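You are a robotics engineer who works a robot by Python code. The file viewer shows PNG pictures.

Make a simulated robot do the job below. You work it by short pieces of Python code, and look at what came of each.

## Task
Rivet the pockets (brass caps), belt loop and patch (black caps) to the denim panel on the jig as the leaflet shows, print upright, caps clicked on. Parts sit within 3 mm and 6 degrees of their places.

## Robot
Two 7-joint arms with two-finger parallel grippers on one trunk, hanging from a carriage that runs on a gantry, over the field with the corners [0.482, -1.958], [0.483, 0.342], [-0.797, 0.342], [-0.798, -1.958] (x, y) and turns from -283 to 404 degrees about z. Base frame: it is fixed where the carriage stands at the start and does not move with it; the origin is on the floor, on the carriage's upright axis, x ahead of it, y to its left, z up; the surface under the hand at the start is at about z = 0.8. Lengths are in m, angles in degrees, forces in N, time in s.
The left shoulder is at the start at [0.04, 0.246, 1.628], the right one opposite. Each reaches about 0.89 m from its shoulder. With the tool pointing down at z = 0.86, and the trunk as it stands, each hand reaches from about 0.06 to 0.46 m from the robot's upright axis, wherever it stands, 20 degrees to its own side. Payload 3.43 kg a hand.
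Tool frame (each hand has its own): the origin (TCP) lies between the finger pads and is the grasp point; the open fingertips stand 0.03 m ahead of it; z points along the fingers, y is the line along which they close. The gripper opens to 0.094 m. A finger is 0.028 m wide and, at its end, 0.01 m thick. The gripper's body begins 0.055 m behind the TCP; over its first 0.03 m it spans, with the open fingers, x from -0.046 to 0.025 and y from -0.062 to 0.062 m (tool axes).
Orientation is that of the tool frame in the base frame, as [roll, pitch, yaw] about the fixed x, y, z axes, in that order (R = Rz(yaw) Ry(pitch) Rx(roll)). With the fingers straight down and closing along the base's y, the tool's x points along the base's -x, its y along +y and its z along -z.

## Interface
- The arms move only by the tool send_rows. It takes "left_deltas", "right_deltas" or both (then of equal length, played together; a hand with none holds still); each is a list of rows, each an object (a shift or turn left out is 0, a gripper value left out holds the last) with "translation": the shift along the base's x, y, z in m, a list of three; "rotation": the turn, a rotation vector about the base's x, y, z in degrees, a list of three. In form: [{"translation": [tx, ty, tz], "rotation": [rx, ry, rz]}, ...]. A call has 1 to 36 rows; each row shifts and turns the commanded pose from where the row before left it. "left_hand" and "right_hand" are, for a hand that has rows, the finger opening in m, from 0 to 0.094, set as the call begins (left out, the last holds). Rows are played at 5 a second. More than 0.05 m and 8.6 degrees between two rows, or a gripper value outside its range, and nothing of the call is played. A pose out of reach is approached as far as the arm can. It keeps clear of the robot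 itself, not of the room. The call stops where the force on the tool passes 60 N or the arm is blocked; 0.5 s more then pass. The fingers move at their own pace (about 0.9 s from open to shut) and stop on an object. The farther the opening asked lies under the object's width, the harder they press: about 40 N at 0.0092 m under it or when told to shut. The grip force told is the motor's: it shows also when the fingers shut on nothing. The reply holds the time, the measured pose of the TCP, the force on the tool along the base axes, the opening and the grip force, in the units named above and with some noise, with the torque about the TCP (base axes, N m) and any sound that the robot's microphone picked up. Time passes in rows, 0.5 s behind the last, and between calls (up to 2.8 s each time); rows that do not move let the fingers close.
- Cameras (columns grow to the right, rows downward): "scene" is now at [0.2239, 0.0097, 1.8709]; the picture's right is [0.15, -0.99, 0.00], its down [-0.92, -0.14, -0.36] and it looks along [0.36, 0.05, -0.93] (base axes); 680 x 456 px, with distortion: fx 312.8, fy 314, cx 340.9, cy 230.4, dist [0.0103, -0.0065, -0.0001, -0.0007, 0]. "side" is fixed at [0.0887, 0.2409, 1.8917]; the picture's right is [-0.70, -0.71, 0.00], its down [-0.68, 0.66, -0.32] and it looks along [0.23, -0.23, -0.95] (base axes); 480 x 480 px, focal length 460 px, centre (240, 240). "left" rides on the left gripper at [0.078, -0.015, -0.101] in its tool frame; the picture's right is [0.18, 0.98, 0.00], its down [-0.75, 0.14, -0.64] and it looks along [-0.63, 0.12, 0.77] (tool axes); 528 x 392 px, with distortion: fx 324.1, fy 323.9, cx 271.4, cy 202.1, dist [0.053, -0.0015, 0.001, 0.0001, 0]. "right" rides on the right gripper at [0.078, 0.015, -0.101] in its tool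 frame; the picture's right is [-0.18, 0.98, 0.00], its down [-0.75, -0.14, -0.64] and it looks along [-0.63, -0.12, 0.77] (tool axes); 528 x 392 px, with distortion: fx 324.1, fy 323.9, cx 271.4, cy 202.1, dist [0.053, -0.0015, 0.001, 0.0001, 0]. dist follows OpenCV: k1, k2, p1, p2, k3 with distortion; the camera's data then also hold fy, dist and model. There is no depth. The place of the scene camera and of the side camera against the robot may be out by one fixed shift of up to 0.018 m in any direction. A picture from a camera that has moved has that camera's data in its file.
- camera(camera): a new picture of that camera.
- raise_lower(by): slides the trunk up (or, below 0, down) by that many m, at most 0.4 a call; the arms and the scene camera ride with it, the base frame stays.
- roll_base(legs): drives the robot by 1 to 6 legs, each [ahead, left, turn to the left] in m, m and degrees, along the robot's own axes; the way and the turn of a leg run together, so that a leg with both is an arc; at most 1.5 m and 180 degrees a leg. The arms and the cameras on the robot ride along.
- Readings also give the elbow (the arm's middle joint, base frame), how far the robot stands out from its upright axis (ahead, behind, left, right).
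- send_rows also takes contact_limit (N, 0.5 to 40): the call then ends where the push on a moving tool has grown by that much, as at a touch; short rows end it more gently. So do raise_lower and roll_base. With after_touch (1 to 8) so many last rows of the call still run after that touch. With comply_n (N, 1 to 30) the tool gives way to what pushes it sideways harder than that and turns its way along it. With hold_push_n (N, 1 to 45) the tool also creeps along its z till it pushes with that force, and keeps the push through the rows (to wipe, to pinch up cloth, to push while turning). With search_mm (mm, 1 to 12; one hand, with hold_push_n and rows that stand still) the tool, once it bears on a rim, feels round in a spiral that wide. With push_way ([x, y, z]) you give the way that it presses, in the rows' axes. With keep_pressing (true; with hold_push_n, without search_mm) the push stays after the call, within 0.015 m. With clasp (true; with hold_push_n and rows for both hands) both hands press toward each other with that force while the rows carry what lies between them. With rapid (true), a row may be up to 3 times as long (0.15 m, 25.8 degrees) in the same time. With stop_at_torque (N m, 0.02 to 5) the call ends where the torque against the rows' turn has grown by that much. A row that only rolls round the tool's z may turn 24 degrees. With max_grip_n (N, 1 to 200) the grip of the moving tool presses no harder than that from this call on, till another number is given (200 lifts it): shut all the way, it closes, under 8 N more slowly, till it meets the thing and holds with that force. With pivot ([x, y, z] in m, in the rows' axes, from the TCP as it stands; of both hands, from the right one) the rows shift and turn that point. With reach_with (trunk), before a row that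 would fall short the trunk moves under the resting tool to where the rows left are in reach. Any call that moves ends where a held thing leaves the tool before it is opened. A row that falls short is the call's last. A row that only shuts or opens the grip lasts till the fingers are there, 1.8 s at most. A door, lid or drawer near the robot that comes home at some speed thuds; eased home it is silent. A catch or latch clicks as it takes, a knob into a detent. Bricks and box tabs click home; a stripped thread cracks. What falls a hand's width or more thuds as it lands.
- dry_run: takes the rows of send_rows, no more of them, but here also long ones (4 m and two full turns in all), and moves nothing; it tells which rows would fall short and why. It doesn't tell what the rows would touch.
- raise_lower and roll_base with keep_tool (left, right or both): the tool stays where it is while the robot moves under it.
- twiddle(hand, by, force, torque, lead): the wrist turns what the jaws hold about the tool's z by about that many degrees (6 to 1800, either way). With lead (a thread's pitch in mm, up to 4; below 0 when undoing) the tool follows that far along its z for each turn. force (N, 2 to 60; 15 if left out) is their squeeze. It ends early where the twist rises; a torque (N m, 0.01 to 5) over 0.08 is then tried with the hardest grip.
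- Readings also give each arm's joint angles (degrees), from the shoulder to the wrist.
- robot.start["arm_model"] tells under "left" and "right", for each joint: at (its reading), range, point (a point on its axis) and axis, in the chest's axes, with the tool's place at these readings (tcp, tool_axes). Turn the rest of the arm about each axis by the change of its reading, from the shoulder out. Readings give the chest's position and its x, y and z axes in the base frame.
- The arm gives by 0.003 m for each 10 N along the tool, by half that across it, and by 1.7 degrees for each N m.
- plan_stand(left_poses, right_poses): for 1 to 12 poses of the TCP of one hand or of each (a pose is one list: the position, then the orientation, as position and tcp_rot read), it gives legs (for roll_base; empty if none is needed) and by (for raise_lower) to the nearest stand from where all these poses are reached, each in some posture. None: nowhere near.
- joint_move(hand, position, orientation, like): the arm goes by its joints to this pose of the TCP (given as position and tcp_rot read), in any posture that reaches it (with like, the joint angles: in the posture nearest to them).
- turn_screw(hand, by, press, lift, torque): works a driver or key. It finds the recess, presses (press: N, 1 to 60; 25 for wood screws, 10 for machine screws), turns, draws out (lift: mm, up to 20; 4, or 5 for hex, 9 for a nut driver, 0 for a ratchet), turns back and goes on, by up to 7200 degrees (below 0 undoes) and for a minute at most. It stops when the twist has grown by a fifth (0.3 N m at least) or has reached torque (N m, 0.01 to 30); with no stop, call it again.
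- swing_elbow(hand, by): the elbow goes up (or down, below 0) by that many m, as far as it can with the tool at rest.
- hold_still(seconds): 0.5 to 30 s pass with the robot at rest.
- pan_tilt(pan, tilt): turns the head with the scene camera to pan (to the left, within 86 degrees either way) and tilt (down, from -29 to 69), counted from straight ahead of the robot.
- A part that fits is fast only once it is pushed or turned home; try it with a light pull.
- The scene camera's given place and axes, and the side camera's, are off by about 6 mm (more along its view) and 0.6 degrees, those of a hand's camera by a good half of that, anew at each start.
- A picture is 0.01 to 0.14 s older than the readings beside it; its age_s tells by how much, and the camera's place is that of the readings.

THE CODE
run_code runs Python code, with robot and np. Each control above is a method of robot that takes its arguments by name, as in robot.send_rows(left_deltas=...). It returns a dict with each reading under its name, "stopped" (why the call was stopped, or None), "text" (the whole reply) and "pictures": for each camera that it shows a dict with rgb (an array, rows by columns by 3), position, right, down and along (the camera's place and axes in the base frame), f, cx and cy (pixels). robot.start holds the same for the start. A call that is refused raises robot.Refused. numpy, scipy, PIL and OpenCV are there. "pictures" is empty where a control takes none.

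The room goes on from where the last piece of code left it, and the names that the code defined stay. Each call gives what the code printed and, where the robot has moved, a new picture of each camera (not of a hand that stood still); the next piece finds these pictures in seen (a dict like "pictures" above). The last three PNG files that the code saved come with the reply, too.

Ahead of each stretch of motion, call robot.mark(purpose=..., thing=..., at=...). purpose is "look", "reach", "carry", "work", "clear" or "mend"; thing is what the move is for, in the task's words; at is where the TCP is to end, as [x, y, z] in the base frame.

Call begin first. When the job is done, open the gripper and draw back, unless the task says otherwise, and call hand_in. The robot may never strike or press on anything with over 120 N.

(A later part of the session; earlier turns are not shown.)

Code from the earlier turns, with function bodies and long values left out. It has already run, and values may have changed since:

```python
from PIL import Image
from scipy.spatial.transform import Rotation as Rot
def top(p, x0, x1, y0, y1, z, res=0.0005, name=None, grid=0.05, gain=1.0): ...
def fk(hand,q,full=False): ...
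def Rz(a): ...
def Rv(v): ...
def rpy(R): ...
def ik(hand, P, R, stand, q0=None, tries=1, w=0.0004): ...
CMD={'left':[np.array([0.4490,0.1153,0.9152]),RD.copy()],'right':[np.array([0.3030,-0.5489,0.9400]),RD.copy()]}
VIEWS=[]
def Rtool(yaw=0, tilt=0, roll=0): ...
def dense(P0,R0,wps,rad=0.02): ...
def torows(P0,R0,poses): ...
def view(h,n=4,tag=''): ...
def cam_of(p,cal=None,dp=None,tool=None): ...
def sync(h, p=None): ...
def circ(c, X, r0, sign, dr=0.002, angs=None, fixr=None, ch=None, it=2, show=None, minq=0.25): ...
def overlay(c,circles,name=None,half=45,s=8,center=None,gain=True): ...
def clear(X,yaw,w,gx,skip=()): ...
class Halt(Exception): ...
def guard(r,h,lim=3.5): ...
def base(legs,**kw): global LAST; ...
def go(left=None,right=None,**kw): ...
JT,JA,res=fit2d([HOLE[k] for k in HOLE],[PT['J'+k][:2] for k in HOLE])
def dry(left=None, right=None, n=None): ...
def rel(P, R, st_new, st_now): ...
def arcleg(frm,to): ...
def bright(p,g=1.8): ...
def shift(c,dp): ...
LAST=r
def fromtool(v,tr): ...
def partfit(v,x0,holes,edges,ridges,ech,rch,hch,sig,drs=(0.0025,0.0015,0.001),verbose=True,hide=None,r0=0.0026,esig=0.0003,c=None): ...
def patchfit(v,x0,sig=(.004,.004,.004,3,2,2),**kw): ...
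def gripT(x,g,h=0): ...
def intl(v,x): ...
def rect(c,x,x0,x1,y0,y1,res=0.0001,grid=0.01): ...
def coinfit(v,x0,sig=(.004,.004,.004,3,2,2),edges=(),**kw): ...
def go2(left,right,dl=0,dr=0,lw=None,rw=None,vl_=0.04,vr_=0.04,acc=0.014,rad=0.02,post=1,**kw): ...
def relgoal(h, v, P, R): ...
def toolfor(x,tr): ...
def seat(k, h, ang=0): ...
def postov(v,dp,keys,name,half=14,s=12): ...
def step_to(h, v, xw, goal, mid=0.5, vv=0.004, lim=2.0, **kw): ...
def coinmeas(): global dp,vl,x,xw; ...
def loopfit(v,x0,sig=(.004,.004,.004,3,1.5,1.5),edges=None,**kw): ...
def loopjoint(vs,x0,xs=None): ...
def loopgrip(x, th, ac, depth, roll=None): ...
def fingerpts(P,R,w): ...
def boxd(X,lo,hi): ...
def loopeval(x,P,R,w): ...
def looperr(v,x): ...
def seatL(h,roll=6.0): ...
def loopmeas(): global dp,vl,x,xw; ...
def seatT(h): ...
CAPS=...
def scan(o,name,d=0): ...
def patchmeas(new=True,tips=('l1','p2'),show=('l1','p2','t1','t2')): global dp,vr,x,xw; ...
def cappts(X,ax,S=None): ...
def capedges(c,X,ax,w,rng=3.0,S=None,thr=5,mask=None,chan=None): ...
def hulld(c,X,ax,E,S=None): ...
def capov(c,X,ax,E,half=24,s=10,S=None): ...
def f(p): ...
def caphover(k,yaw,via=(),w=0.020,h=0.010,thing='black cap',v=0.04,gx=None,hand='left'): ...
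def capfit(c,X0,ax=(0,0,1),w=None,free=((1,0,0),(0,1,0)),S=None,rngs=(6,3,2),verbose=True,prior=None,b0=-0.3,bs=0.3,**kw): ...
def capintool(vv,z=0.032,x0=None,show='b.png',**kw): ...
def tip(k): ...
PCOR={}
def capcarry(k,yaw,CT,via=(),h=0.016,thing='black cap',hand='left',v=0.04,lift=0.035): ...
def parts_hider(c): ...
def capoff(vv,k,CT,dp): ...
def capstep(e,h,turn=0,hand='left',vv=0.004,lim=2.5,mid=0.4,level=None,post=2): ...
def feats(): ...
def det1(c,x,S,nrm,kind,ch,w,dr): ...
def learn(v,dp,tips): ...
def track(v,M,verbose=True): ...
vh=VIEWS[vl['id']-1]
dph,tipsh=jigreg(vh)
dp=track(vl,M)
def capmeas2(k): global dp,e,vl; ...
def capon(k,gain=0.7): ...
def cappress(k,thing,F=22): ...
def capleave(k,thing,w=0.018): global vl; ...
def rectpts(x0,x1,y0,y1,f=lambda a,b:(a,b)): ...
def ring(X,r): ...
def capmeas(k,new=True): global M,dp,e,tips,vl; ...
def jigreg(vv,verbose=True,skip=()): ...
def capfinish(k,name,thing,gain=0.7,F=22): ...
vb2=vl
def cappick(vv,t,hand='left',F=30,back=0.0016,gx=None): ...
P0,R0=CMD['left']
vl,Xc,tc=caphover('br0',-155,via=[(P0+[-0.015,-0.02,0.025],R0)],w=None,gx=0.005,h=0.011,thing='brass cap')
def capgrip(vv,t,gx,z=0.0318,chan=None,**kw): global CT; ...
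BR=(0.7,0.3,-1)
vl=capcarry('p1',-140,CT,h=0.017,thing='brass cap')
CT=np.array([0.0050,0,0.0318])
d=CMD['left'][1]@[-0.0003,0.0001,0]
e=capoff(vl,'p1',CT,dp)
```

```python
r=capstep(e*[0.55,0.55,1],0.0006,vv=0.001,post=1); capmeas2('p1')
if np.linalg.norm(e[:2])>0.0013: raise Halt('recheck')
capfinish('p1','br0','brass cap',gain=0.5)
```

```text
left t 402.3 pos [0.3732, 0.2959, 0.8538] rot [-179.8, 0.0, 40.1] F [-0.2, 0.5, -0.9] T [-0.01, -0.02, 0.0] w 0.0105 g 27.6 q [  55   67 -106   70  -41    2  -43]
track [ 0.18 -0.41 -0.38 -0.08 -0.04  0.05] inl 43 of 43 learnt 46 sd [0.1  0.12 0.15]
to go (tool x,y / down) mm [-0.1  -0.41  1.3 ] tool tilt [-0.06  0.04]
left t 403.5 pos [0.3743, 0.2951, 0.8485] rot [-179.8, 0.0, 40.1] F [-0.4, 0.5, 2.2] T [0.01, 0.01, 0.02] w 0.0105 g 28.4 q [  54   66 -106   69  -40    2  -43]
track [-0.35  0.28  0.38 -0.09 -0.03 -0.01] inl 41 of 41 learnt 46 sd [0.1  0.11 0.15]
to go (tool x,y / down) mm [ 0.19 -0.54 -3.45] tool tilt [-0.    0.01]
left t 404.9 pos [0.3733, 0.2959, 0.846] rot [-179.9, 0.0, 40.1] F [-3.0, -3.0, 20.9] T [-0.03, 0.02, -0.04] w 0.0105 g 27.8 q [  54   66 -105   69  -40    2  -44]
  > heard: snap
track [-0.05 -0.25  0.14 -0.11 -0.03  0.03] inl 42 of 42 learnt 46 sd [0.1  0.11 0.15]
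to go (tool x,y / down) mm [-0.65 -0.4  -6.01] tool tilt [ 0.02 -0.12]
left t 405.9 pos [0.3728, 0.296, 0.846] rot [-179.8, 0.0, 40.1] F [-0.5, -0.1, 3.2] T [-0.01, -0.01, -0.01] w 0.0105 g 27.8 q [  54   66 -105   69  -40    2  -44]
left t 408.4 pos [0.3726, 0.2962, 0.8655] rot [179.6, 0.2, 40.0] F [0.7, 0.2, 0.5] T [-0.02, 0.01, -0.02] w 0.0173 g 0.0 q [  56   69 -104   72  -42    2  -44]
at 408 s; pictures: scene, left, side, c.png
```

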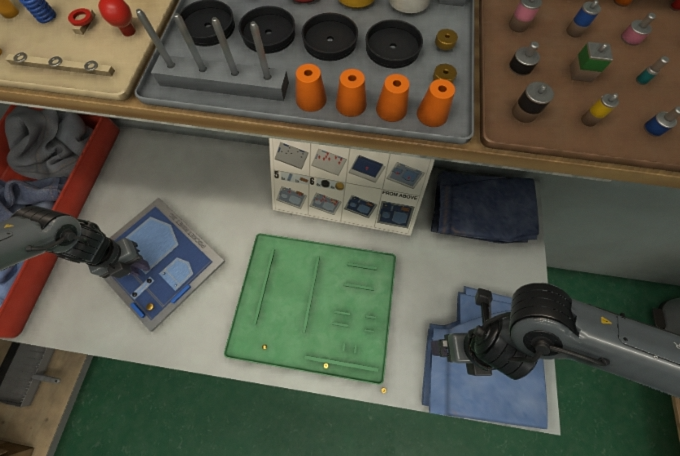

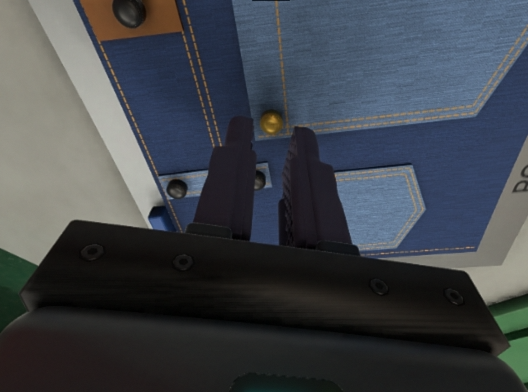

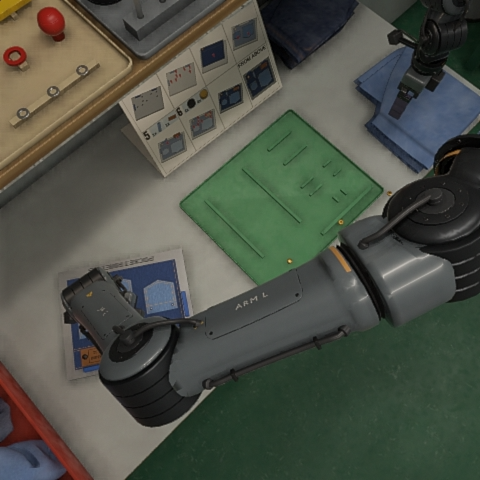

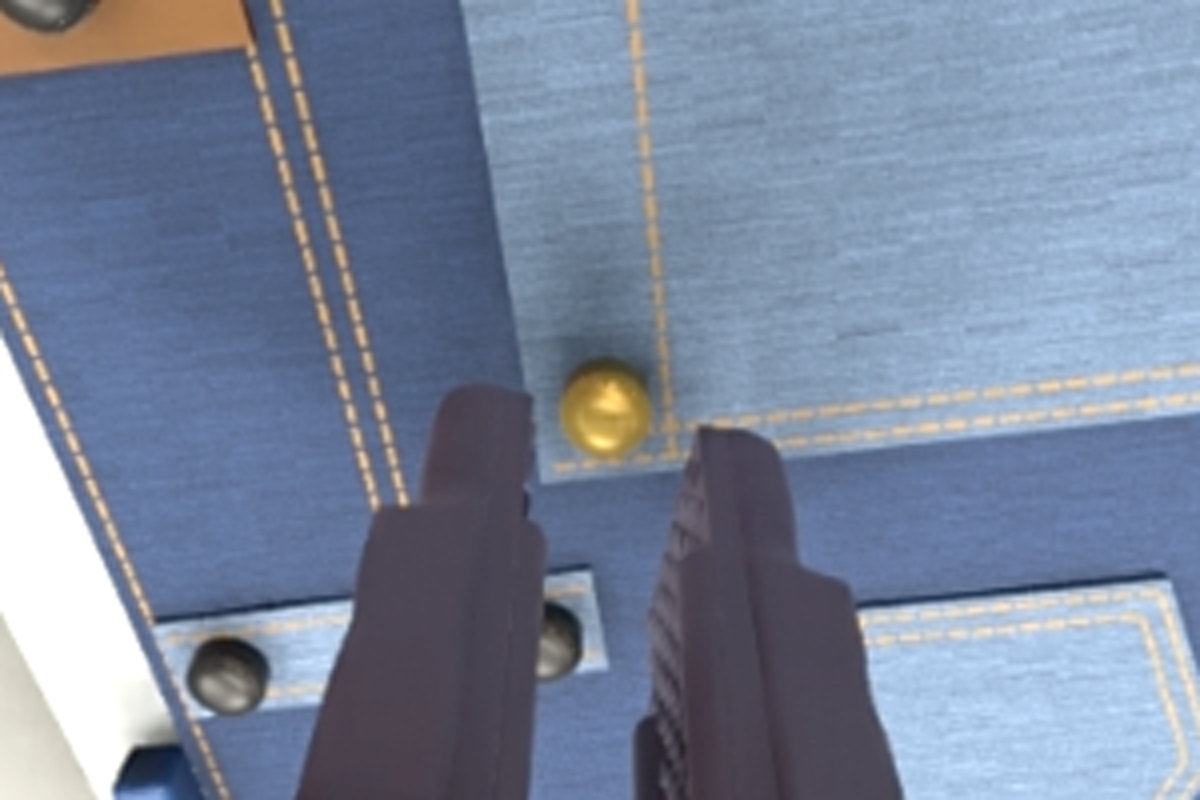

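```python
ims=[]
for k,i in (('br2',vb2['id']),('br2',29),('br2',28),('br3',45),('br3',44)):
    c=cam_of(VIEWS[i]); X0=np.array(CAPS[k])+[0,0,0.0052]; X,E=capfit(c,X0,ax=(0,0,-1),rngs=(9,5,3,2),chan=(1,-0.3,-0.7),thr=3); Xh,rh,q=circ(c,X,0.0023,1,dr=0.001,ch=(1,0.5,0)); print(k,i,c['position'].round(3),'hole',Xh.round(4),round(rh,4),q)
    ims.append(capov(c,X,(0,0,-1),E,24,6))
Image.fromarray(np.hstack(ims)).save('a.png')
Image.fromarray(np.hstack([top(bright(cam_of(vb2)),0.17,0.25,-0.28,-0.20,z,0.00015,None,0.01) for z in (0.8035,0.811)])).save('b.png')
Image.fromarray(np.hstack([top(bright(cam_of(VIEWS[45])),0.13,0.22,-0.43,-0.34,z,0.00015,None,0.01) for z in (0.806,0.812)])).save('c.png')
```

```text
cap [ 0.20754 -0.23688  0.8092 ] n 31 inl 0.94 bias -0.26
br2 151 [ 0.339 -0.228  0.954] hole [ 0.2078 -0.2368  0.8092] 0.0024 1.0
cap [ 0.20843 -0.23842  0.8092 ] n 45 inl 0.56 bias -1.64
br2 29 [ 0.18  -0.141  0.941] hole [ 0.208  -0.2372  0.8092] 0.0023 1.0
cap [ 0.20817 -0.23801  0.8092 ] n 48 inl 0.69 bias -1.41
br2 28 [ 0.18  -0.141  0.961] hole [ 0.2078 -0.2369  0.8092] 0.0023 1.0
cap [ 0.17492 -0.38722  0.8062 ] n 48 inl 0.77 bias -0.87
br3 45 [ 0.153 -0.339  0.942] hole [ 0.1747 -0.3868  0.8062] 0.0024 1.0
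cap [ 0.17483 -0.38687  0.8062 ] n 48 inl 0.88 bias -0.80
br3 44 [ 0.151 -0.339  0.96 ] hole [ 0.1746 -0.3865  0.8062] 0.0024 1.0
at 408 s; pictures: a.png, b.png, c.png
```

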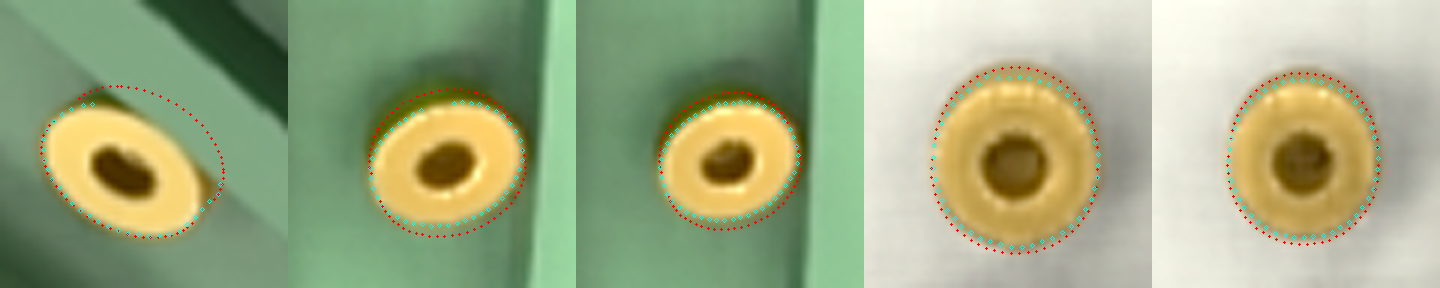

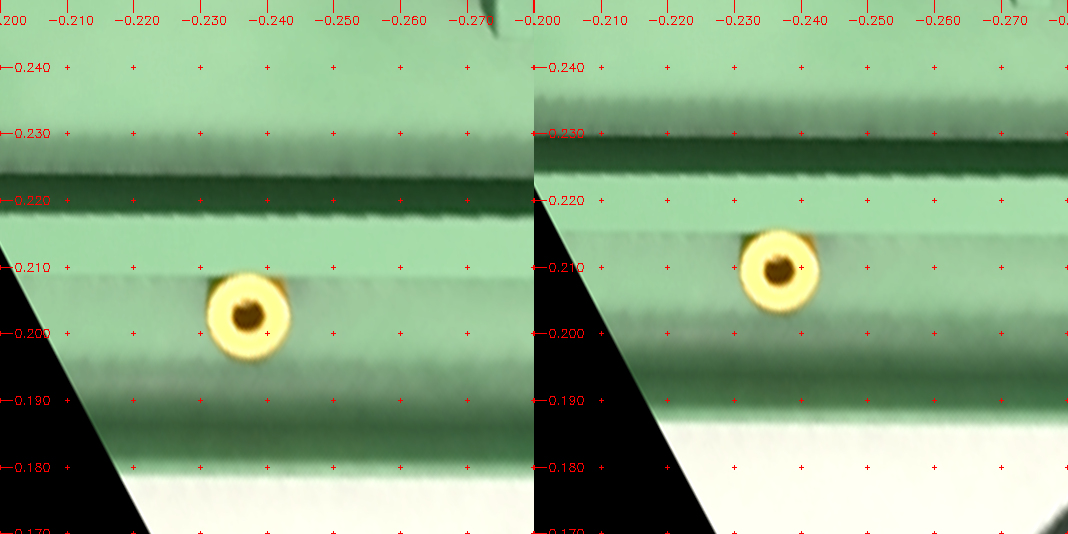

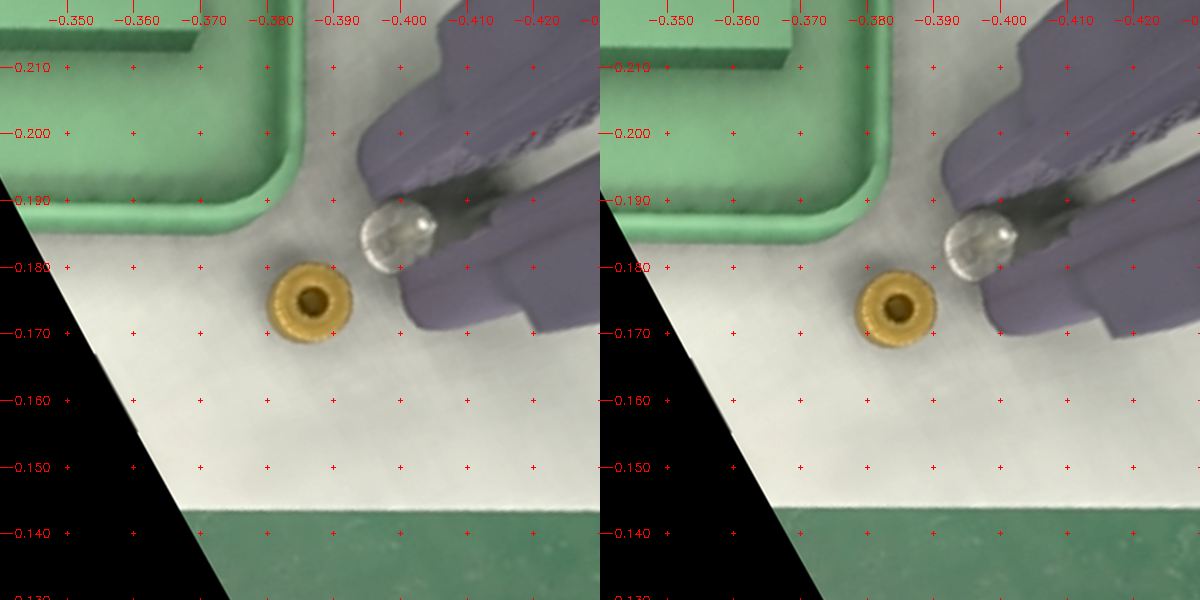

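```python
HU={'br2':np.array([0.2078,-0.2369,0.8092]),'br3':np.array([0.1747,-0.3868,0.8058])}   # centre of the open face
def cornergrip(X,yaw,th,deep=0.0035,off=0.0):
    R=Rtool(yaw,-th); d=np.array([np.cos(np.radians(yaw)),np.sin(np.radians(yaw)),0]); apex=np.array(X)+d*off-[0,0,deep]
    return apex-R@[-0.0138,0,0.030],R
def traydist(X):
    # rounded outer wall and near rim, long rib
    q=np.abs(X[:,:2]-[0.356,-0.181])-(np.array([0.171,0.205])-0.012); sd=np.linalg.norm(np.maximum(q,0),axis=1)+np.minimum(q.max(1),0)-0.012
    lat=np.maximum(np.abs(sd+0.003)-0.003,0); rim=np.hypot(lat,np.maximum(X[:,2]-0.812,0)).min()
    return rim,boxd(X,(0.215,-0.369,0),(0.2235,-0.18,0.811))
def cgeval(P,R,w): X=np.vstack([fingerpts(P,R,w),fingerpts(P,R,0.0117)]); return np.round(np.r_[traydist(X),X[:,2].min()]*1000,1)
for th in (43,47,51): print('br2',th,cgeval(*cornergrip(HU['br2'],180,th,off=0.0004),0.018))
for yaw in (180,195,210,225,240,255): print('br3',yaw,cgeval(*cornergrip(HU['br3'],yaw,46),0.018))
q0R=np.array(LAST['right_joint angles']); q0L=np.array(LAST['left_joint angles'])
for St in [(0.015,-0.27,0,1.43),(0.015,-0.05,0,1.43),(-0.06,-0.08,0,1.43),(-0.12,-0.10,0,1.43),(-0.12,-0.10,0,1.35),(-0.12,-0.05,0,1.35),(-0.06,-0.05,0,1.38)]:
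    print(St)
    for nm,h,(P,R),q0 in (('br2','right',cornergrip(HU['br2'],180,47),[40,30,-100,110,-30,-30,-30]),('br3','right',cornergrip(HU['br3'],215,46),[40,50,-100,110,-30,-30,-50]),('c1','left',(tip('c1')+[0,0,.026],Rtool(-120)),q0L),('c2','left',(tip('c2')+[0,0,.026],Rtool(-120)),q0L),('p2','left',(tip('p2')+[0,0,.026],Rtool(-120)),q0L)):
        q,e_,m=ik(h,P,R,St,q0); print('   ',nm,q.round(),round(e_,4),round(m),(fk(h,q,True)[2][3]+[St[0],St[1],St[3]]).round(2))
```

```text
br2 43 [  7.7   1.3 805.7]
br2 47 [  6.6   2.  805.7]
br2 51 [  5.4   2.6 805.7]
br3 180 [7.000e-01 2.390e+01 8.023e+02]
br3 195 [  2.5  26.8 802.3]
br3 210 [  4.   27.1 802.3]
br3 225 [  2.5  24.6 802.3]
br3 240 [7.000e-01 2.100e+01 8.023e+02]
br3 255 [  0.   20.6 802.3]
(0.015, -0.27, 0, 1.43)
    br2 [  36.   -4. -129.   86.  -45.  -98.   -7.] 0.0 17 [ 0.24 -0.47  1.15]
    br3 [   9.   45. -111.  103.   55.  -23. -150.] 0.0 22 [ 0.08 -0.74  1.17]
    c1 [ 36.  68. -81.  86. -46. -15. -19.] 0.0 38 [0.15 0.28 1.31]
    c2 [ 39.  66. -80.  76. -48.  -9. -25.] 0.0 36 [0.16 0.27 1.3 ]
    p2 [  56.   44. -125.   21.  -34.   37.  -25.] 0.0 19 [0.26 0.2  1.27]
(0.015, -0.05, 0, 1.43)
    br2 [  -9.   40.  -90.  100.   72.  -29. -146.] 0.0 12 [ 0.01 -0.49  1.15]
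    br3 [   4.   69. -104.   97.   46.    2. -133.] 0.0 38 [ 0.06 -0.6   1.28]
    c1 [ 43.  48. -89.  98. -56. -34.   9.] 0.0 28 [0.22 0.43 1.25]
    c2 [ 44.  51. -87.  93. -55. -29.   2.] 0.0 29 [0.22 0.44 1.26]
    p2 [ 50.  55. -90.  72. -52. -11. -17.] 0.0 32 [0.22 0.46 1.29]
(-0.06, -0.08, 0, 1.43)
    br2 [   9.   36. -102.   98.   71.  -42. -140.] 0.0 13 [ 0.02 -0.5   1.14]
    br3 [  26.   66. -120.   99.   43.   -6. -128.] 0.0 27 [ 0.04 -0.62  1.28]
    c1 [ 50.  45. -90.  85. -57. -24.   2.] 0.0 27 [0.18 0.38 1.26]
    c2 [ 52.  46. -90.  78. -56. -19.  -4.] 0.0 28 [0.18 0.39 1.27]
    p2 [ 56.  43. -92.  45. -55.  -0. -27.] 0.0 29 [0.2  0.37 1.28]
(-0.12, -0.1, 0, 1.43)
    br2 [  23.   33. -110.   94.   65.  -52. -129.] 0.0 19 [ 0.03 -0.5   1.15]
    br3 [  33.   63. -119.   98.   36.   -9. -124.] 0.0 28 [ 0.   -0.64  1.27]
    c1 [ 54.  40. -91.  71. -57. -17.  -4.] 0.0 27 [0.15 0.34 1.27]
    c2 [ 56.  39. -92.  62. -57. -12. -11.] 0.0 27 [0.15 0.34 1.27]
    p2 [  62.   23. -147.   17.  -26.   43.    6.] 0.0 0 [0.19 0.26 1.26]
(-0.12, -0.1, 0, 1.35)
    br2 [  67.   16. -139.  114.  -54.  -87.   10.] 0.0 8 [ 0.22 -0.42  1.2 ]
    br3 [  15.   77.  -91.  115.   24.  -11. -132.] 0.0 29 [-0.05 -0.67  1.24]
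    c1 [  69.   46. -102.   86.  -61.  -12.    8.] 0.0 23 [0.16 0.37 1.25]
    c2 [  69.   46. -101.   77.  -61.   -8.    0.] 0.0 23 [0.16 0.37 1.25]
    p2 [  69.   37. -104.   35.  -61.   11.  -28.] 0.0 23 [0.19 0.33 1.24]
(-0.12, -0.05, 0, 1.35)
    br2 [  30.   44. -116.  114.   74.  -55. -139.] 0.0 10 [ 0.04 -0.51  1.12]
    br3 [  12.   81.  -87.  111.   23.   -4. -129.] 0.0 33 [-0.06 -0.63  1.27]
    c1 [  70.   40. -104.   86.  -62.  -13.   15.] 0.0 22 [0.18 0.39 1.25]
    c2 [  70.   41. -103.   79.  -62.  -10.    7.] 0.0 22 [0.18 0.4  1.25]
    p2 [  69.   39. -101.   46.  -62.    4.  -21.] 0.0 22 [0.18 0.39 1.24]
(-0.06, -0.05, 0, 1.38)
    br2 [   6.   44.  -98.  111.   73.  -42. -148.] 0.0 11 [ 0.01 -0.51  1.12]
    br3 [  25.   77. -115.  108.   38.   -2. -130.] 0.0 32 [ 0.01 -0.62  1.28]
    c1 [  62.   45. -100.   94.  -60.  -22.   15.] 0.0 24 [0.21 0.41 1.25]
    c2 [ 62.  47. -98.  88. -60. -18.   8.] 0.0 24 [0.2  0.42 1.26]
    p2 [ 62.  49. -94.  62. -59.  -4. -18.] 0.0 25 [0.2  0.43 1.26]
at 408 s; pictures: none, as the robot has not moved
```

```python
import time
TH=47
def handover(C,RA,sg,th=TH,gx=0.004,zB=0.0310,deep=0.0035):
    # C: centre of the cap's open face; returns poses of A and B
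    R0=Rtool(0,-th); hA=R0.T@[0,0,1.]; cA=np.array([-0.0138,0,0.030])+deep*hA
    h=RA@hA; PA=C-RA@cA; xB=sg*RA[:,1]; RB=np.c_[xB,np.cross(h,xB),h]; PB=C-RB@[gx,0,zB]
    return (PA,RA),(PB,RB)
def lowest(P,R):
    pts=np.array([(x,y,z) for x in (-.046,.025) for y in (-.062,.062) for z in (-.055,-.085)]+[(x,y,z) for x in (.065,.11) for y in (-.035,.035) for z in (-.09,-.135)]+[(.055*np.cos(a),.055*np.sin(a),z) for a in np.arange(0,6.3,.5) for z in (-.1,-.2)])
    return (pts@R.T+P)[:,2].min()
def RAof(az,el,roll):
    # A's z points to azimuth az, el below the horizontal; roll 0 = camera up
    z=np.array([np.cos(np.radians(el))*np.cos(np.radians(az)),np.cos(np.radians(el))*np.sin(np.radians(az)),-np.sin(np.radians(el))]); x=np.array([0,0,1.])-z*z[2]; x/=np.linalg.norm(x)
    return Rv(z*roll)@np.c_[x,np.cross(z,x),z]
St=(0,0,0,1.433); C=np.array([0.40,0.0,0.92]); res=[]; t0=time.time()
for roll in (90,120,150,180,210,240,270):
  for az,el in ((90,25),(68,15),(75,30),(60,30),(75,5)):
    RA=RAof(az,el,roll)
    A_p,_=handover(C,RA,1); qa=min((ik('right',*A_p,St,[50,40,-100,90,10,0,j7]) for j7 in (-100,100)),key=lambda t:t[1]*1e4-t[2])
    for sg in (1,-1):
        _,B_p=handover(C,RA,sg); qb=min((ik('left',*B_p,St,[50,40,-100,90,10,0,j7]) for j7 in (-100,100)),key=lambda t:t[1]*1e4-t[2])
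        if qa[1]<1e-3 and qb[1]<1e-3: res.append((min(qa[2],qb[2]),az,el,roll,sg,qa[0].round(),qb[0].round(),B_p[1][:,2].round(2),B_p[1][:,0].round(2),round(lowest(*A_p)-C[2],3),round(lowest(*B_p)-C[2],3)))
print(time.time()-t0)
for t in sorted(res,key=lambda t:-t[0])[:26]: print(round(t[0]),*t[1:])
```

```text
33.9144082069397
60 90 25 180 -1 [ 41.  38. -87.  83. -21.  25.  30.] [ 36.  39. -80.  83. -24.  26. -63.] [ 0.   -0.93 -0.37] [1. 0. 0.] -0.06 -0.025
57 68 15 150 1 [ 29.  40. -88.  87.  10.  18.   8.] [ 38.  39. -81.  86. -24.  20.  87.] [ 0.03 -0.9  -0.44] [-0.85  0.2  -0.48] -0.088 -0.025
57 68 15 150 -1 [ 29.  40. -88.  87.  10.  18.   8.] [ 38.  40. -84.  87. -22.  20. -92.] [ 0.03 -0.9  -0.44] [ 0.85 -0.2   0.48] -0.088 -0.034
56 68 15 120 1 [ 23.  40. -77.  88.   1.  19. -27.] [ 30.  40. -89.  85.  10.  26.  70.] [ 0.31 -0.94 -0.18] [-0.55 -0.02 -0.84] -0.057 -0.085
56 68 15 120 -1 [ 23.  40. -77.  88.   1.  19. -27.] [  29.   40.  -88.   84.   10.   27. -111.] [ 0.31 -0.94 -0.18] [0.55 0.02 0.84] -0.057 -0.059
54 90 25 180 1 [ 41.  38. -87.  83. -21.  25.  30.] [ 38.  38. -82.  82. -23.  27. 118.] [ 0.   -0.93 -0.37] [-1. -0. -0.] -0.06 -0.025
54 75 5 90 1 [ 27.  36. -82.  77.   5.  37. -55.] [  7.  31. -64.  79.  12.  36.  30.] [ 0.53 -0.85  0.06] [-0.02 -0.08 -1.  ] -0.055 -0.118
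52 90 25 150 1 [ 46.  38. -95.  82. -15.  26.   5.] [ 28.  42. -85.  92.   6.  14.  98.] [ 0.37 -0.89 -0.29] [-0.87 -0.21 -0.45] -0.061 -0.043
52 90 25 150 -1 [ 46.  38. -95.  82. -15.  26.   5.] [ 29.  42. -89.  92.   9.  14. -81.] [ 0.37 -0.89 -0.29] [0.87 0.21 0.45] -0.061 -0.05
52 90 25 120 1 [ 37.  37. -78.  81. -29.  23. -35.] [ 14.  35. -82.  85.  32.  21.  74.] [ 0.63 -0.77 -0.04] [-0.5  -0.37 -0.78] -0.033 -0.1
51 68 15 90 1 [ 29.  41. -86.  89.   8.  18. -52.] [ 17.  28. -82.  67.  32.  48.  55.] [ 0.43 -0.88  0.18] [-0.1  -0.24 -0.97] -0.039 -0.138
51 75 30 150 1 [ 23.  40. -67.  93. -23.   4.  -1.] [ 29.  38. -76.  80. -15.  34.  91.] [ 0.12 -0.97 -0.21] [-0.9  -0.02 -0.43] -0.047 -0.051
51 75 30 150 -1 [ 23.  40. -67.  93. -23.   4.  -1.] [ 30.  38. -80.  80. -11.  34. -87.] [ 0.12 -0.97 -0.21] [0.9  0.02 0.43] -0.047 -0.058
50 75 5 120 -1 [ 23.  35. -76.  76.  -1.  38. -30.] [  29.   42.  -91.   94.   14.    9. -116.] [ 0.43 -0.85 -0.3 ] [ 0.5  -0.06  0.86] -0.08 -0.042
50 75 30 120 1 [ 31.  42. -77.  94. -16.   5. -26.] [ 20.  35. -82.  77.  20.  37.  79.] [ 0.41 -0.91  0.02] [-0.6  -0.29 -0.75] -0.021 -0.107
50 75 30 120 -1 [ 31.  42. -77.  94. -16.   5. -26.] [ 22.  34. -87.  75.  25.  37. -98.] [ 0.41 -0.91  0.02] [0.6  0.29 0.75] -0.021 -0.081
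50 75 30 180 -1 [ 21.  39. -63.  94. -24.   3.  27.] [ 47.  30. -92.  67. -32.  47. -70.] [-0.25 -0.92 -0.29] [ 0.97 -0.26  0.  ] -0.046 -0.034
50 75 30 180 1 [ 21.  39. -63.  94. -24.   3.  27.] [ 47.  29. -90.  65. -34.  48. 108.] [-0.25 -0.92 -0.29] [-0.97  0.26 -0.  ] -0.046 -0.034
49 75 5 120 1 [ 23.  35. -76.  76.  -1.  38. -30.] [ 24.  42. -83.  95.   8.   9.  61.] [ 0.43 -0.85 -0.3 ] [-0.5   0.06 -0.86] -0.08 -0.069
48 90 25 120 -1 [ 37.  37. -78.  81. -29.  23. -35.] [  16.   34.  -87.   83.   36.   20. -104.] [ 0.63 -0.77 -0.04] [0.5  0.37 0.78] -0.033 -0.074
48 75 5 150 1 [ 28.  35. -87.  75.  10.  38.   7.] [ 35.  42. -78.  96. -23.   1.  89.] [ 0.16 -0.8  -0.57] [-0.85  0.18 -0.5 ] -0.112 -0.006
47 75 5 150 -1 [ 28.  35. -87.  75.  10.  38.   7.] [ 35.  42. -80.  97. -21.   1. -91.] [ 0.16 -0.8  -0.57] [ 0.85 -0.18  0.5 ] -0.112 -0.016
47 68 15 180 -1 [ 28.  40. -88.  88.  10.  18.  37.] [  58.   29. -100.   74.  -36.   35.  -67.] [-0.32 -0.79 -0.53] [ 0.93 -0.37  0.  ] -0.087 -0.007
45 75 5 180 -1 [ 26.  35. -84.  76.   7.  38.  35.] [ 56.  33. -95.  85. -39.  16. -60.] [-0.19 -0.72 -0.67] [ 0.97 -0.26  0.  ] -0.111 0.011
45 68 15 180 1 [ 28.  40. -88.  88.  10.  18.  37.] [ 57.  28. -98.  72. -39.  35. 111.] [-0.32 -0.79 -0.53] [-0.93  0.37 -0.  ] -0.087 -0.007
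44 60 30 150 1 [ 17.  41. -69. 100.  -6.  -8.   3.] [ 43.  32. -89.  68. -22.  48.  89.] [-0.14 -0.97 -0.21] [-0.87  0.22 -0.43] -0.047 -0.051
at 408 s; pictures: none, as the robot has not moved
```

```python
def slerp(Ra,Rb,n): 
    rv=Rot.from_matrix(Rb@Ra.T).as_rotvec(); return [Rot.from_rotvec(rv*f).as_matrix()@Ra for f in np.linspace(0,1,n+1)[1:]]
C=np.array([0.41,-0.27,0.92]); RA=RAof(90,24,180); A_p,B_p=handover(C,RA,-1); hB=B_p[1][:,2]
print(A_p[0],rpy(A_p[1]),B_p[0],rpy(B_p[1]),np.round(RA,2))
PL,RL=CMD['left']; PR,RR=CMD['right']
wl=[(PL+[0,-0.1,0.08],slerp(RL,B_p[1],3)[0]),(B_p[0]-hB*0.12,slerp(RL,B_p[1],3)[1]),(B_p[0]-hB*0.05,B_p[1]),(B_p[0]-hB*0.02,B_p[1]),(B_p[0]-hB*0.01,B_p[1]),(B_p[0]-hB*0.005,B_p[1]),B_p,(B_p[0]+hB*0.002,B_p[1])]
Rs=slerp(RR,RA,3); wr=[(PR+(A_p[0]-PR)*f,R) for f,R in zip((.33,.66,1),Rs)]+[A_p]*5
print(dry(left=wl,right=wr))
for w_ in (0.018,0.012):
    a={h+'_deltas':torows(CMD[h][0],CMD[h][1],w) for h,w in (('left',wl),('right',wr))}
    try: print(robot.dry_run(**a,left_hand=w_,right_hand=0.011)['text'])
    except Exception as ex: print(ex)
```

```text
[ 0.41       -0.29979756  0.92096273] [180.  66. -90.] [ 0.406      -0.24146435  0.93211266] [ 1.13000000e+02  2.54444375e-14 -1.27222187e-14] [[-0.   -1.    0.  ]
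 [-0.41  0.    0.91]
 [-0.91  0.   -0.41]]
every row is in reach
every row is in reach
every row is in reach
at 408 s; pictures: scene, side
```

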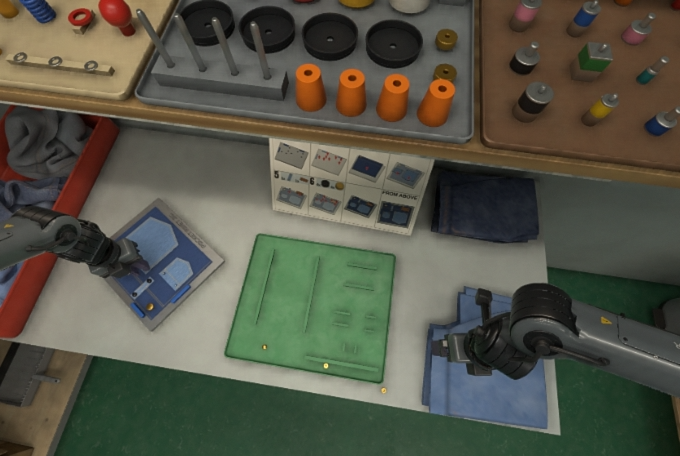

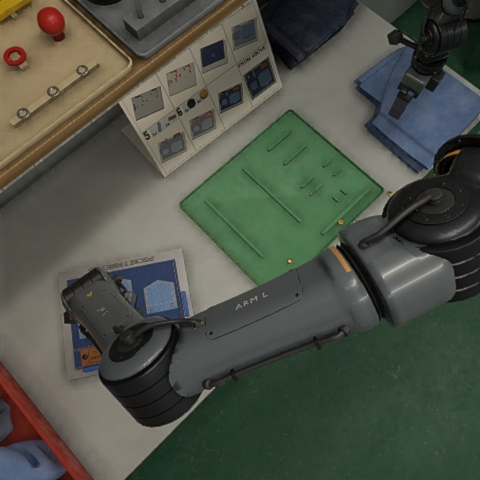

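```python
for dz in (0.01,0.03,0.07): print(dz,dry(left=wl[:3]+[(B_p[0]+hB*dz,B_p[1])],right=wr[:4]))
ST0=np.array(LAST['robot x, y, heading'])
def densify(P0,R0,w):
    at,L=dense(P0,R0,w,0.02); n=min(36,max(int(L/0.04),4)); return [at(L*(i+1)/n) for i in range(n)]
def tryA(St,k,yaw,th):
    P,R=cornergrip(HU[k],yaw,th); B=Rz(St[2]); Ch=np.r_[St[:2],0]+B@[0.42,0,0.91]; A_,_=handover(Ch,B@RA,-1)
    Rs=slerp(R,A_[1],3)
    w=[(P+[0,0,0.07],R),(P,R),(P+[0,0,0.05],R),((P+A_[0])/2+[0,-0.02,0.06],Rs[1]),A_]
    w=[rel(p,r_,St,ST0) for p,r_ in w]
    out=[]
    for seg in (w[:2],w):
        t=dry(right=densify(PR,RR,seg)); out.append('ok' if t.startswith('every') else t[:110])
    return out
for St in [(-0.12,0.05,-30),(-0.12,0.0,-20),(-0.12,-0.05,-10),(-0.12,-0.1,0),(-0.06,0.0,-20),(-0.18,-0.05,-10)]:
    St=np.array(St,float); print(St,'br2',tryA(St,'br2',180,47),'br3',tryA(St,'br3',210,47))
```

```text
0.01 every row is in reach
0.03 every row is in reach
0.07 every row is in reach
[ -0.12   0.05 -30.  ] br2 ['ok', 'ok'] br3 ['ok', 'ok']
[ -0.12   0.   -20.  ] br2 ['ok', 'ok'] br3 ['ok', 'ok']
[ -0.12  -0.05 -10.  ] br2 ['ok', 'ok'] br3 ['ok', 'ok']
[-0.12 -0.1   0.  ] br2 ['ok', 'ok'] br3 ['ok', 'ok']
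[ -0.06   0.   -20.  ] br2 ['ok', 'ok'] br3 ['ok', 'ok']
[ -0.18  -0.05 -10.  ] br2 ['ok', 'ok'] br3 ['ok', 'ok']
at 408 s; pictures: scene, side
```

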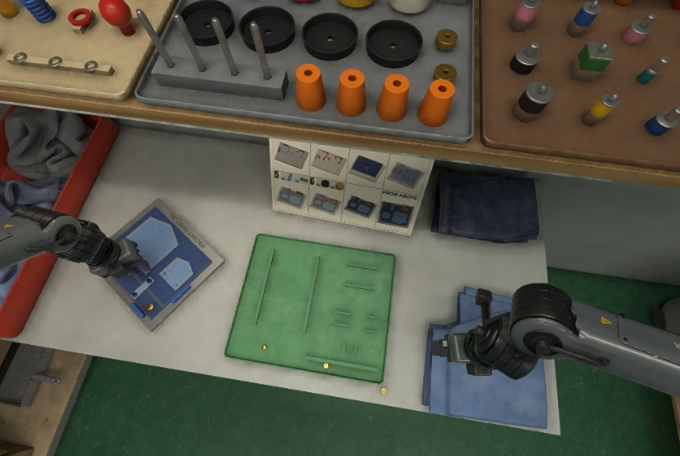

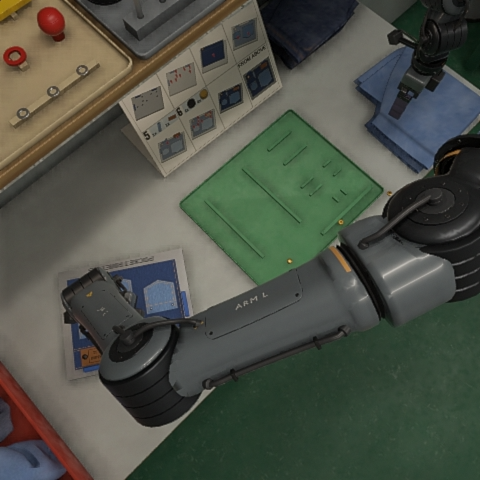

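```python
CAPS['br1']=(0.2275,-0.0740,0.8035)
P0,R0=CMD['left']
vl,Xc,tc=caphover('br1',-120,via=[(P0+[-0.015,-0.03,0.03],R0)],w=None,gx=0.004,h=0.012,thing='brass cap'); print(clear(Xc,-120,0.018,tc[0]))
```

```text
left t 411.9 pos [0.2255, -0.0794, 0.8449] rot [-179.8, 0.0, 60.1] F [0.3, -0.6, 0.1] T [0.01, 0.01, -0.01] w 0.0173 g 0.0 q [  44   45 -105  112  -51  -46   25]
cap [ 0.22847 -0.07344  0.8035 ] n 40 inl 0.72 bias -0.70
cap in tool [ 7.02 -0.48 41.95]
(np.float64(0.008390637522024711), 'rimN')
at 412 s; pictures: scene, left, side, a.png
```

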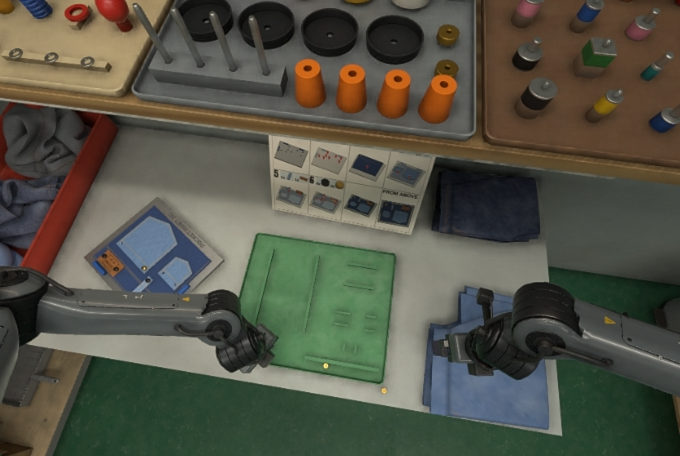

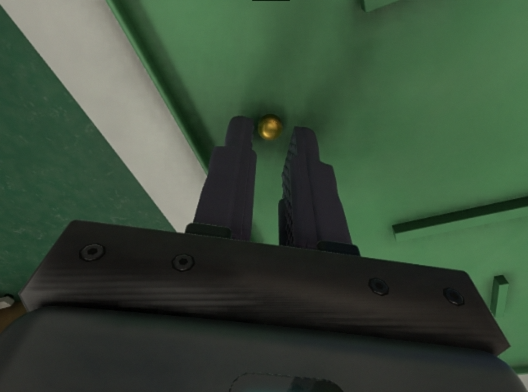

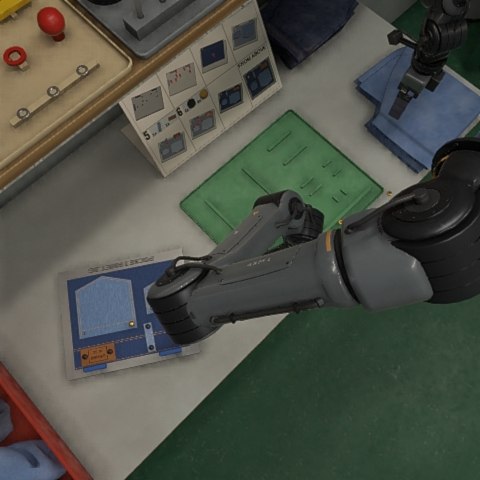

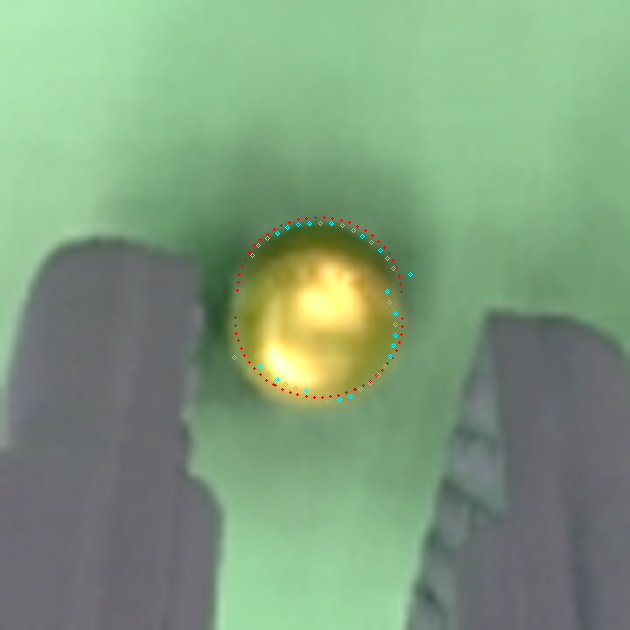

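```python
vl=capgrip(vl,tc,0.0065,chan=BR)
if not 0.003<CT[0]<0.009: CT=np.array([0.006,0,0.0318])
CT[1]=0
robot.mark(purpose='carry',thing='brass cap',at=[float(a) for a in tip('p2')+[0,0,0.026]])
P0,R0=CMD['left']; r=go(left=[(P0+[0,0,0.035],R0),(P0+[0.03,0.02,0.07],R0)],v=0.025,acc=0.008); guard(r,'left')
ST4=np.array([-0.10,0.0,-20.0])
r=base([arcleg(np.array(LAST['robot x, y, heading']),ST4)]); print(r['left_elbow'],r['right_elbow'])
vrB=view('right',6)
vl=capcarry('p2',-140,CT,h=0.017,thing='brass cap',lift=0); print(CT); t2_=capintool(vl,z=0.0318,x0=CT[0],chan=BR,thr=3); CT=np.array([t2_[0],0,0.0318]); capmeas('p2',False)
```

```text
left t 414.0 pos [0.2252, -0.0774, 0.8346] rot [-179.8, 0.0, 60.1] F [0.1, -0.1, 0.0] T [-0.01, -0.01, 0.01] w 0.0173 g 0.1 q [  43   45 -105  110  -49  -46   22]
  > a touch in row 5; it went on from row 7
left t 415.4 pos [0.2253, -0.0773, 0.8347] rot [-179.8, 0.0, 60.1] F [-0.4, -0.3, 0.5] T [0.04, 0.02, 0.03] w 0.0104 g 27.7 q [  43   45 -105  110  -49  -46   22]
few edges 6
cap in tool [ 5.5 -0.  31.8]
left t 417.1 pos [0.2566, -0.0568, 0.9055] rot [-179.8, 0.0, 60.1] F [0.2, -0.7, 1.1] T [0.0, -0.01, -0.02] w 0.0104 g 28.0 q [  49   51 -100  120  -64  -42   32]
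left t 419.2 pos [0.1949, 0.1221, 0.9068] rot [-179.9, -0.2, 40.7] F [0.1, -0.4, 0.2] T [0.02, 0.01, 0.01] w 0.0104 g 28.2 q [  49   51 -100  120  -64  -42   32]
right t 419.2 pos [0.0817, -0.3167, 0.9791] rot [-179.9, -0.3, -9.5] F [0.4, 0.3, -0.1] T [0.0, 0.0, -0.01] w 0.0812 g 0.1 q [  67   56 -104  128  -69  -31  -33]
[-0.0987, 0.0024, -19.3] [-0.1, 0.0028, 1.4271]
[0.2689, 0.3901, 1.2677] [-0.0483, -0.5578, 1.3362]
left t 422.5 pos [0.4338, 0.3901, 0.8679] rot [-179.8, 0.0, 40.2] F [0.1, 1.2, -0.9] T [0.02, 0.02, -0.01] w 0.0104 g 28.0 q [ 53  67 -96  74 -47  -3 -24]
[0.0055 0.     0.0318]
cap [0.43773 0.39324 0.83526] n 17 inl 1.00 bias -0.12
cap in tool [ 5.36 -0.11 31.8 ]
camfix left [ 0.03 -0.02 -0.01 -0.   -0.   -0.  ] [(1, 0.0), (2, 0.0), (1, 0.0)]
tips [] []
to go (tool x,y / down) mm [-2.13  0.24 15.24] tool tilt [-0.11  0.17]
at 423 s; pictures: scene, right, left, side, b.png
```

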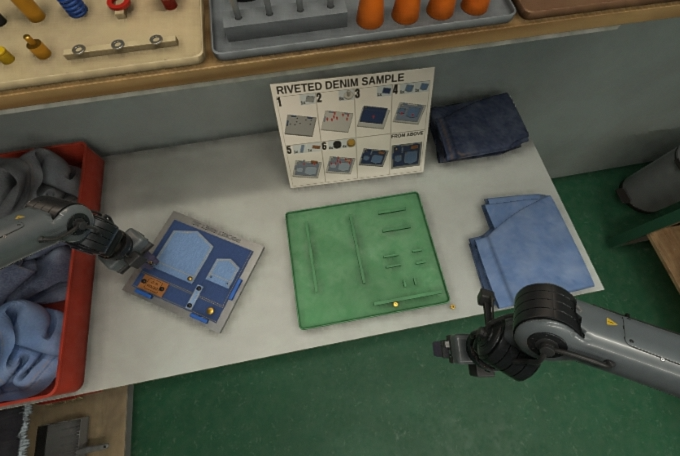

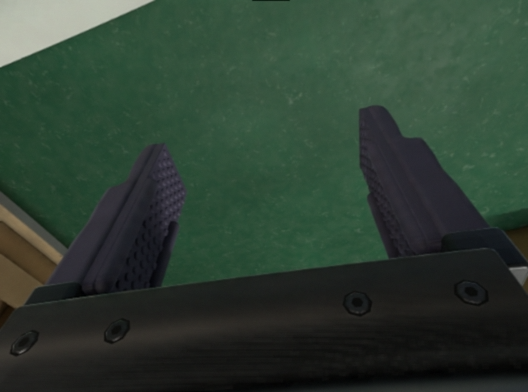

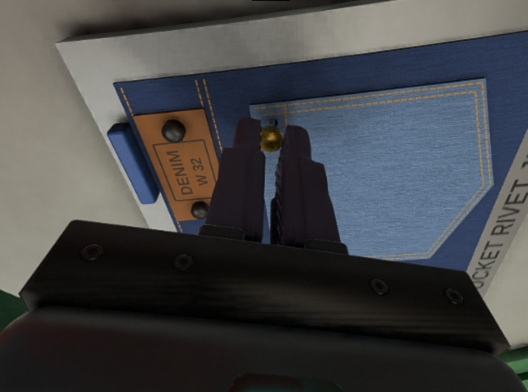

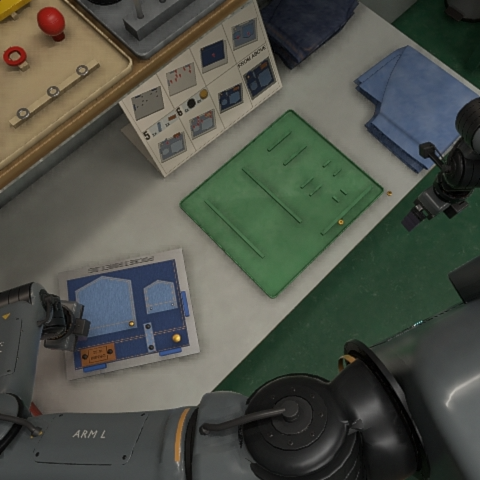

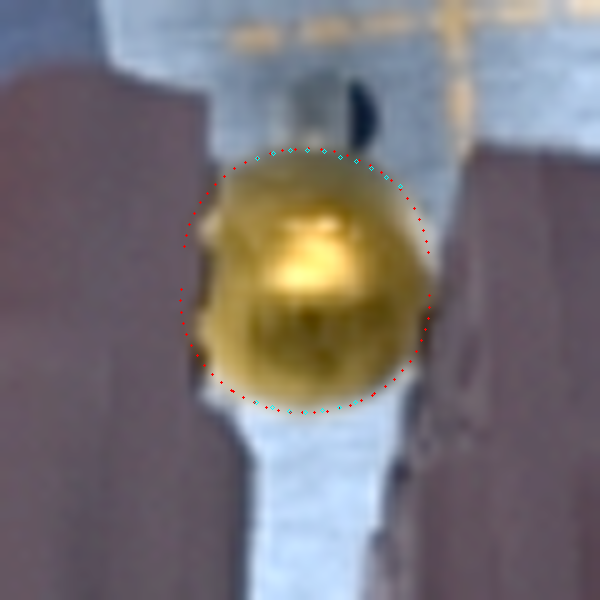

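```python
Mt=learn(vh,dph,[]); Mt['dp']=np.zeros(6)
dp=track(vl,Mt); PCOR['p2']=np.array([-0.0002,-0.0001]); e=capoff(vl,'p2',CT,dp)
c=shift(cam_of(vl),dp); X=tip('p2'); im=overlay(c,[(np.r_[X[:2],0.8148],0.0019),(np.r_[X[:2],0.8183],0.0017),(np.r_[X[:2],0.8148],0.0002)],half=18,s=16); Image.fromarray(im).save('a.png')
M=learn(vl,dp,[]); print(len(M['L']))
```

```text
track [-0.19  0.1   0.08 -0.08 -0.56  0.09] inl 35 of 36 learnt 75 sd [0.23 0.21 0.58]
to go (tool x,y / down) mm [-2.51  0.29 15.36] tool tilt [0.45 0.1 ]
46
at 423 s; pictures: a.png
```

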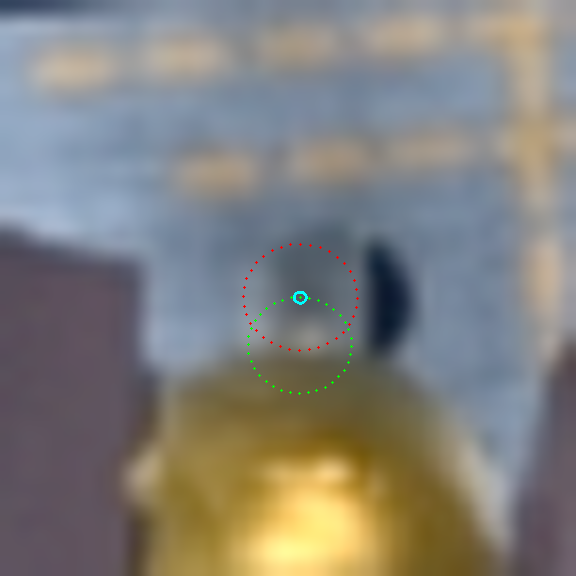

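```python
PCOR['p2']=PCOR['p2']+(Rz(-JA)@CMD['left'][1]@[0,0.00015,0])[:2]; e=capoff(vl,'p2',CT,dp)
r=capstep(e*[0.75,0.75,1],0.003,vv=0.006); capmeas2('p2')
```

```text
to go (tool x,y / down) mm [-2.51  0.44 15.36] tool tilt [0.45 0.1 ]
left t 424.3 pos [0.4324, 0.3889, 0.8548] rot [-179.8, 0.0, 40.3] F [0.8, 0.0, -0.6] T [0.0, -0.02, 0.0] w 0.0104 g 27.5 q [ 52  66 -97  72 -46  -2 -24]
track [-0.11  0.5   0.29 -0.09 -0.52  0.07] inl 45 of 45 learnt 46 sd [0.15 0.14 0.34]
to go (tool x,y / down) mm [-1.03  1.23  3.15] tool tilt [0.37 0.08]
at 424 s; pictures: scene, left, side
```

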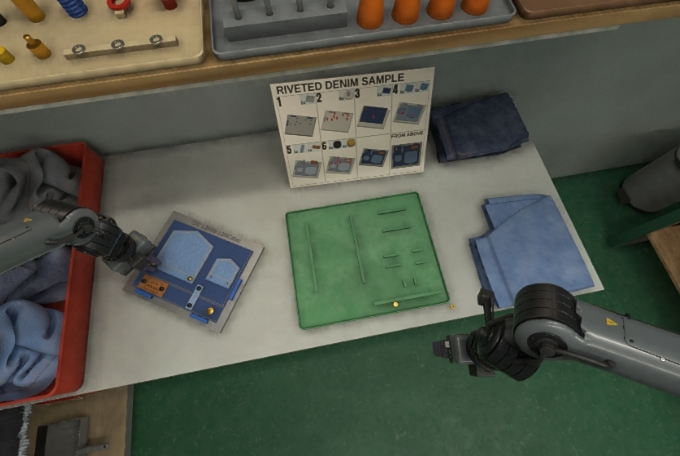

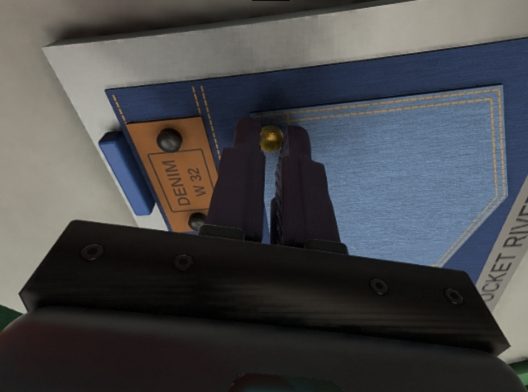

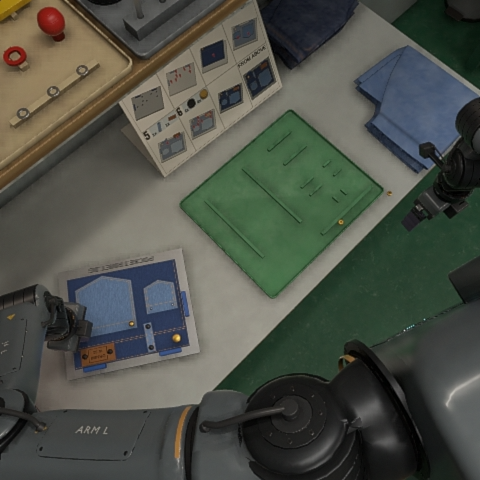

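```python
r=capstep(e*[0.6,0.6,1],0.001,vv=0.0012,post=1); capmeas2('p2')
if np.linalg.norm(e[:2])>0.0013: raise Halt('recheck')
capfinish('p2','br1','brass cap',gain=0.5)
```

```text
left t 425.3 pos [0.4319, 0.389, 0.853] rot [-179.8, 0.0, 40.3] F [0.5, 0.6, 0.4] T [0.0, 0.02, 0.02] w 0.0104 g 27.5 q [ 52  66 -97  72 -46  -2 -24]
track [ 0.33  0.26  0.18 -0.08 -0.52  0.01] inl 45 of 45 learnt 46 sd [0.15 0.14 0.34]
to go (tool x,y / down) mm [-0.23  0.46  1.18] tool tilt [0.39 0.09]
left t 426.5 pos [0.4324, 0.3887, 0.8487] rot [-179.8, 0.0, 40.3] F [0.3, -0.2, 0.4] T [-0.02, -0.01, 0.03] w 0.0104 g 28.0 q [ 51  65 -97  71 -45  -2 -24]
track [ 0.04 -0.59  0.42 -0.06 -0.53  0.07] inl 43 of 43 learnt 46 sd [0.16 0.13 0.34]
to go (tool x,y / down) mm [-0.19 -0.1  -3.47] tool tilt [0.41 0.1 ]
left t 428.0 pos [0.4335, 0.3886, 0.845] rot [-179.9, 0.0, 40.2] F [-5.2, -2.6, 23.6] T [-0.03, 0.03, -0.03] w 0.0104 g 27.8 q [ 51  64 -97  70 -45  -2 -24]
  > heard: snap
track [-0.27  0.88  0.43 -0.09 -0.48  0.06] inl 40 of 40 learnt 46 sd [0.19 0.14 0.39]
to go (tool x,y / down) mm [-0.88 -0.09 -6.01] tool tilt [ 0.42 -0.  ]
left t 429.0 pos [0.4331, 0.3887, 0.845] rot [-179.8, -0.1, 40.3] F [1.9, -0.7, 2.4] T [-0.01, -0.07, -0.01] w 0.0104 g 27.5 q [ 51  65 -97  70 -45  -2 -24]
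left t 431.5 pos [0.4328, 0.3887, 0.8645] rot [-179.9, -0.1, 40.3] F [0.3, -0.3, -0.1] T [0.0, 0.02, 0.0] w 0.0175 g 0.1 q [ 52  67 -96  74 -47  -3 -24]
at 432 s; pictures: scene, left, side, c.png
```

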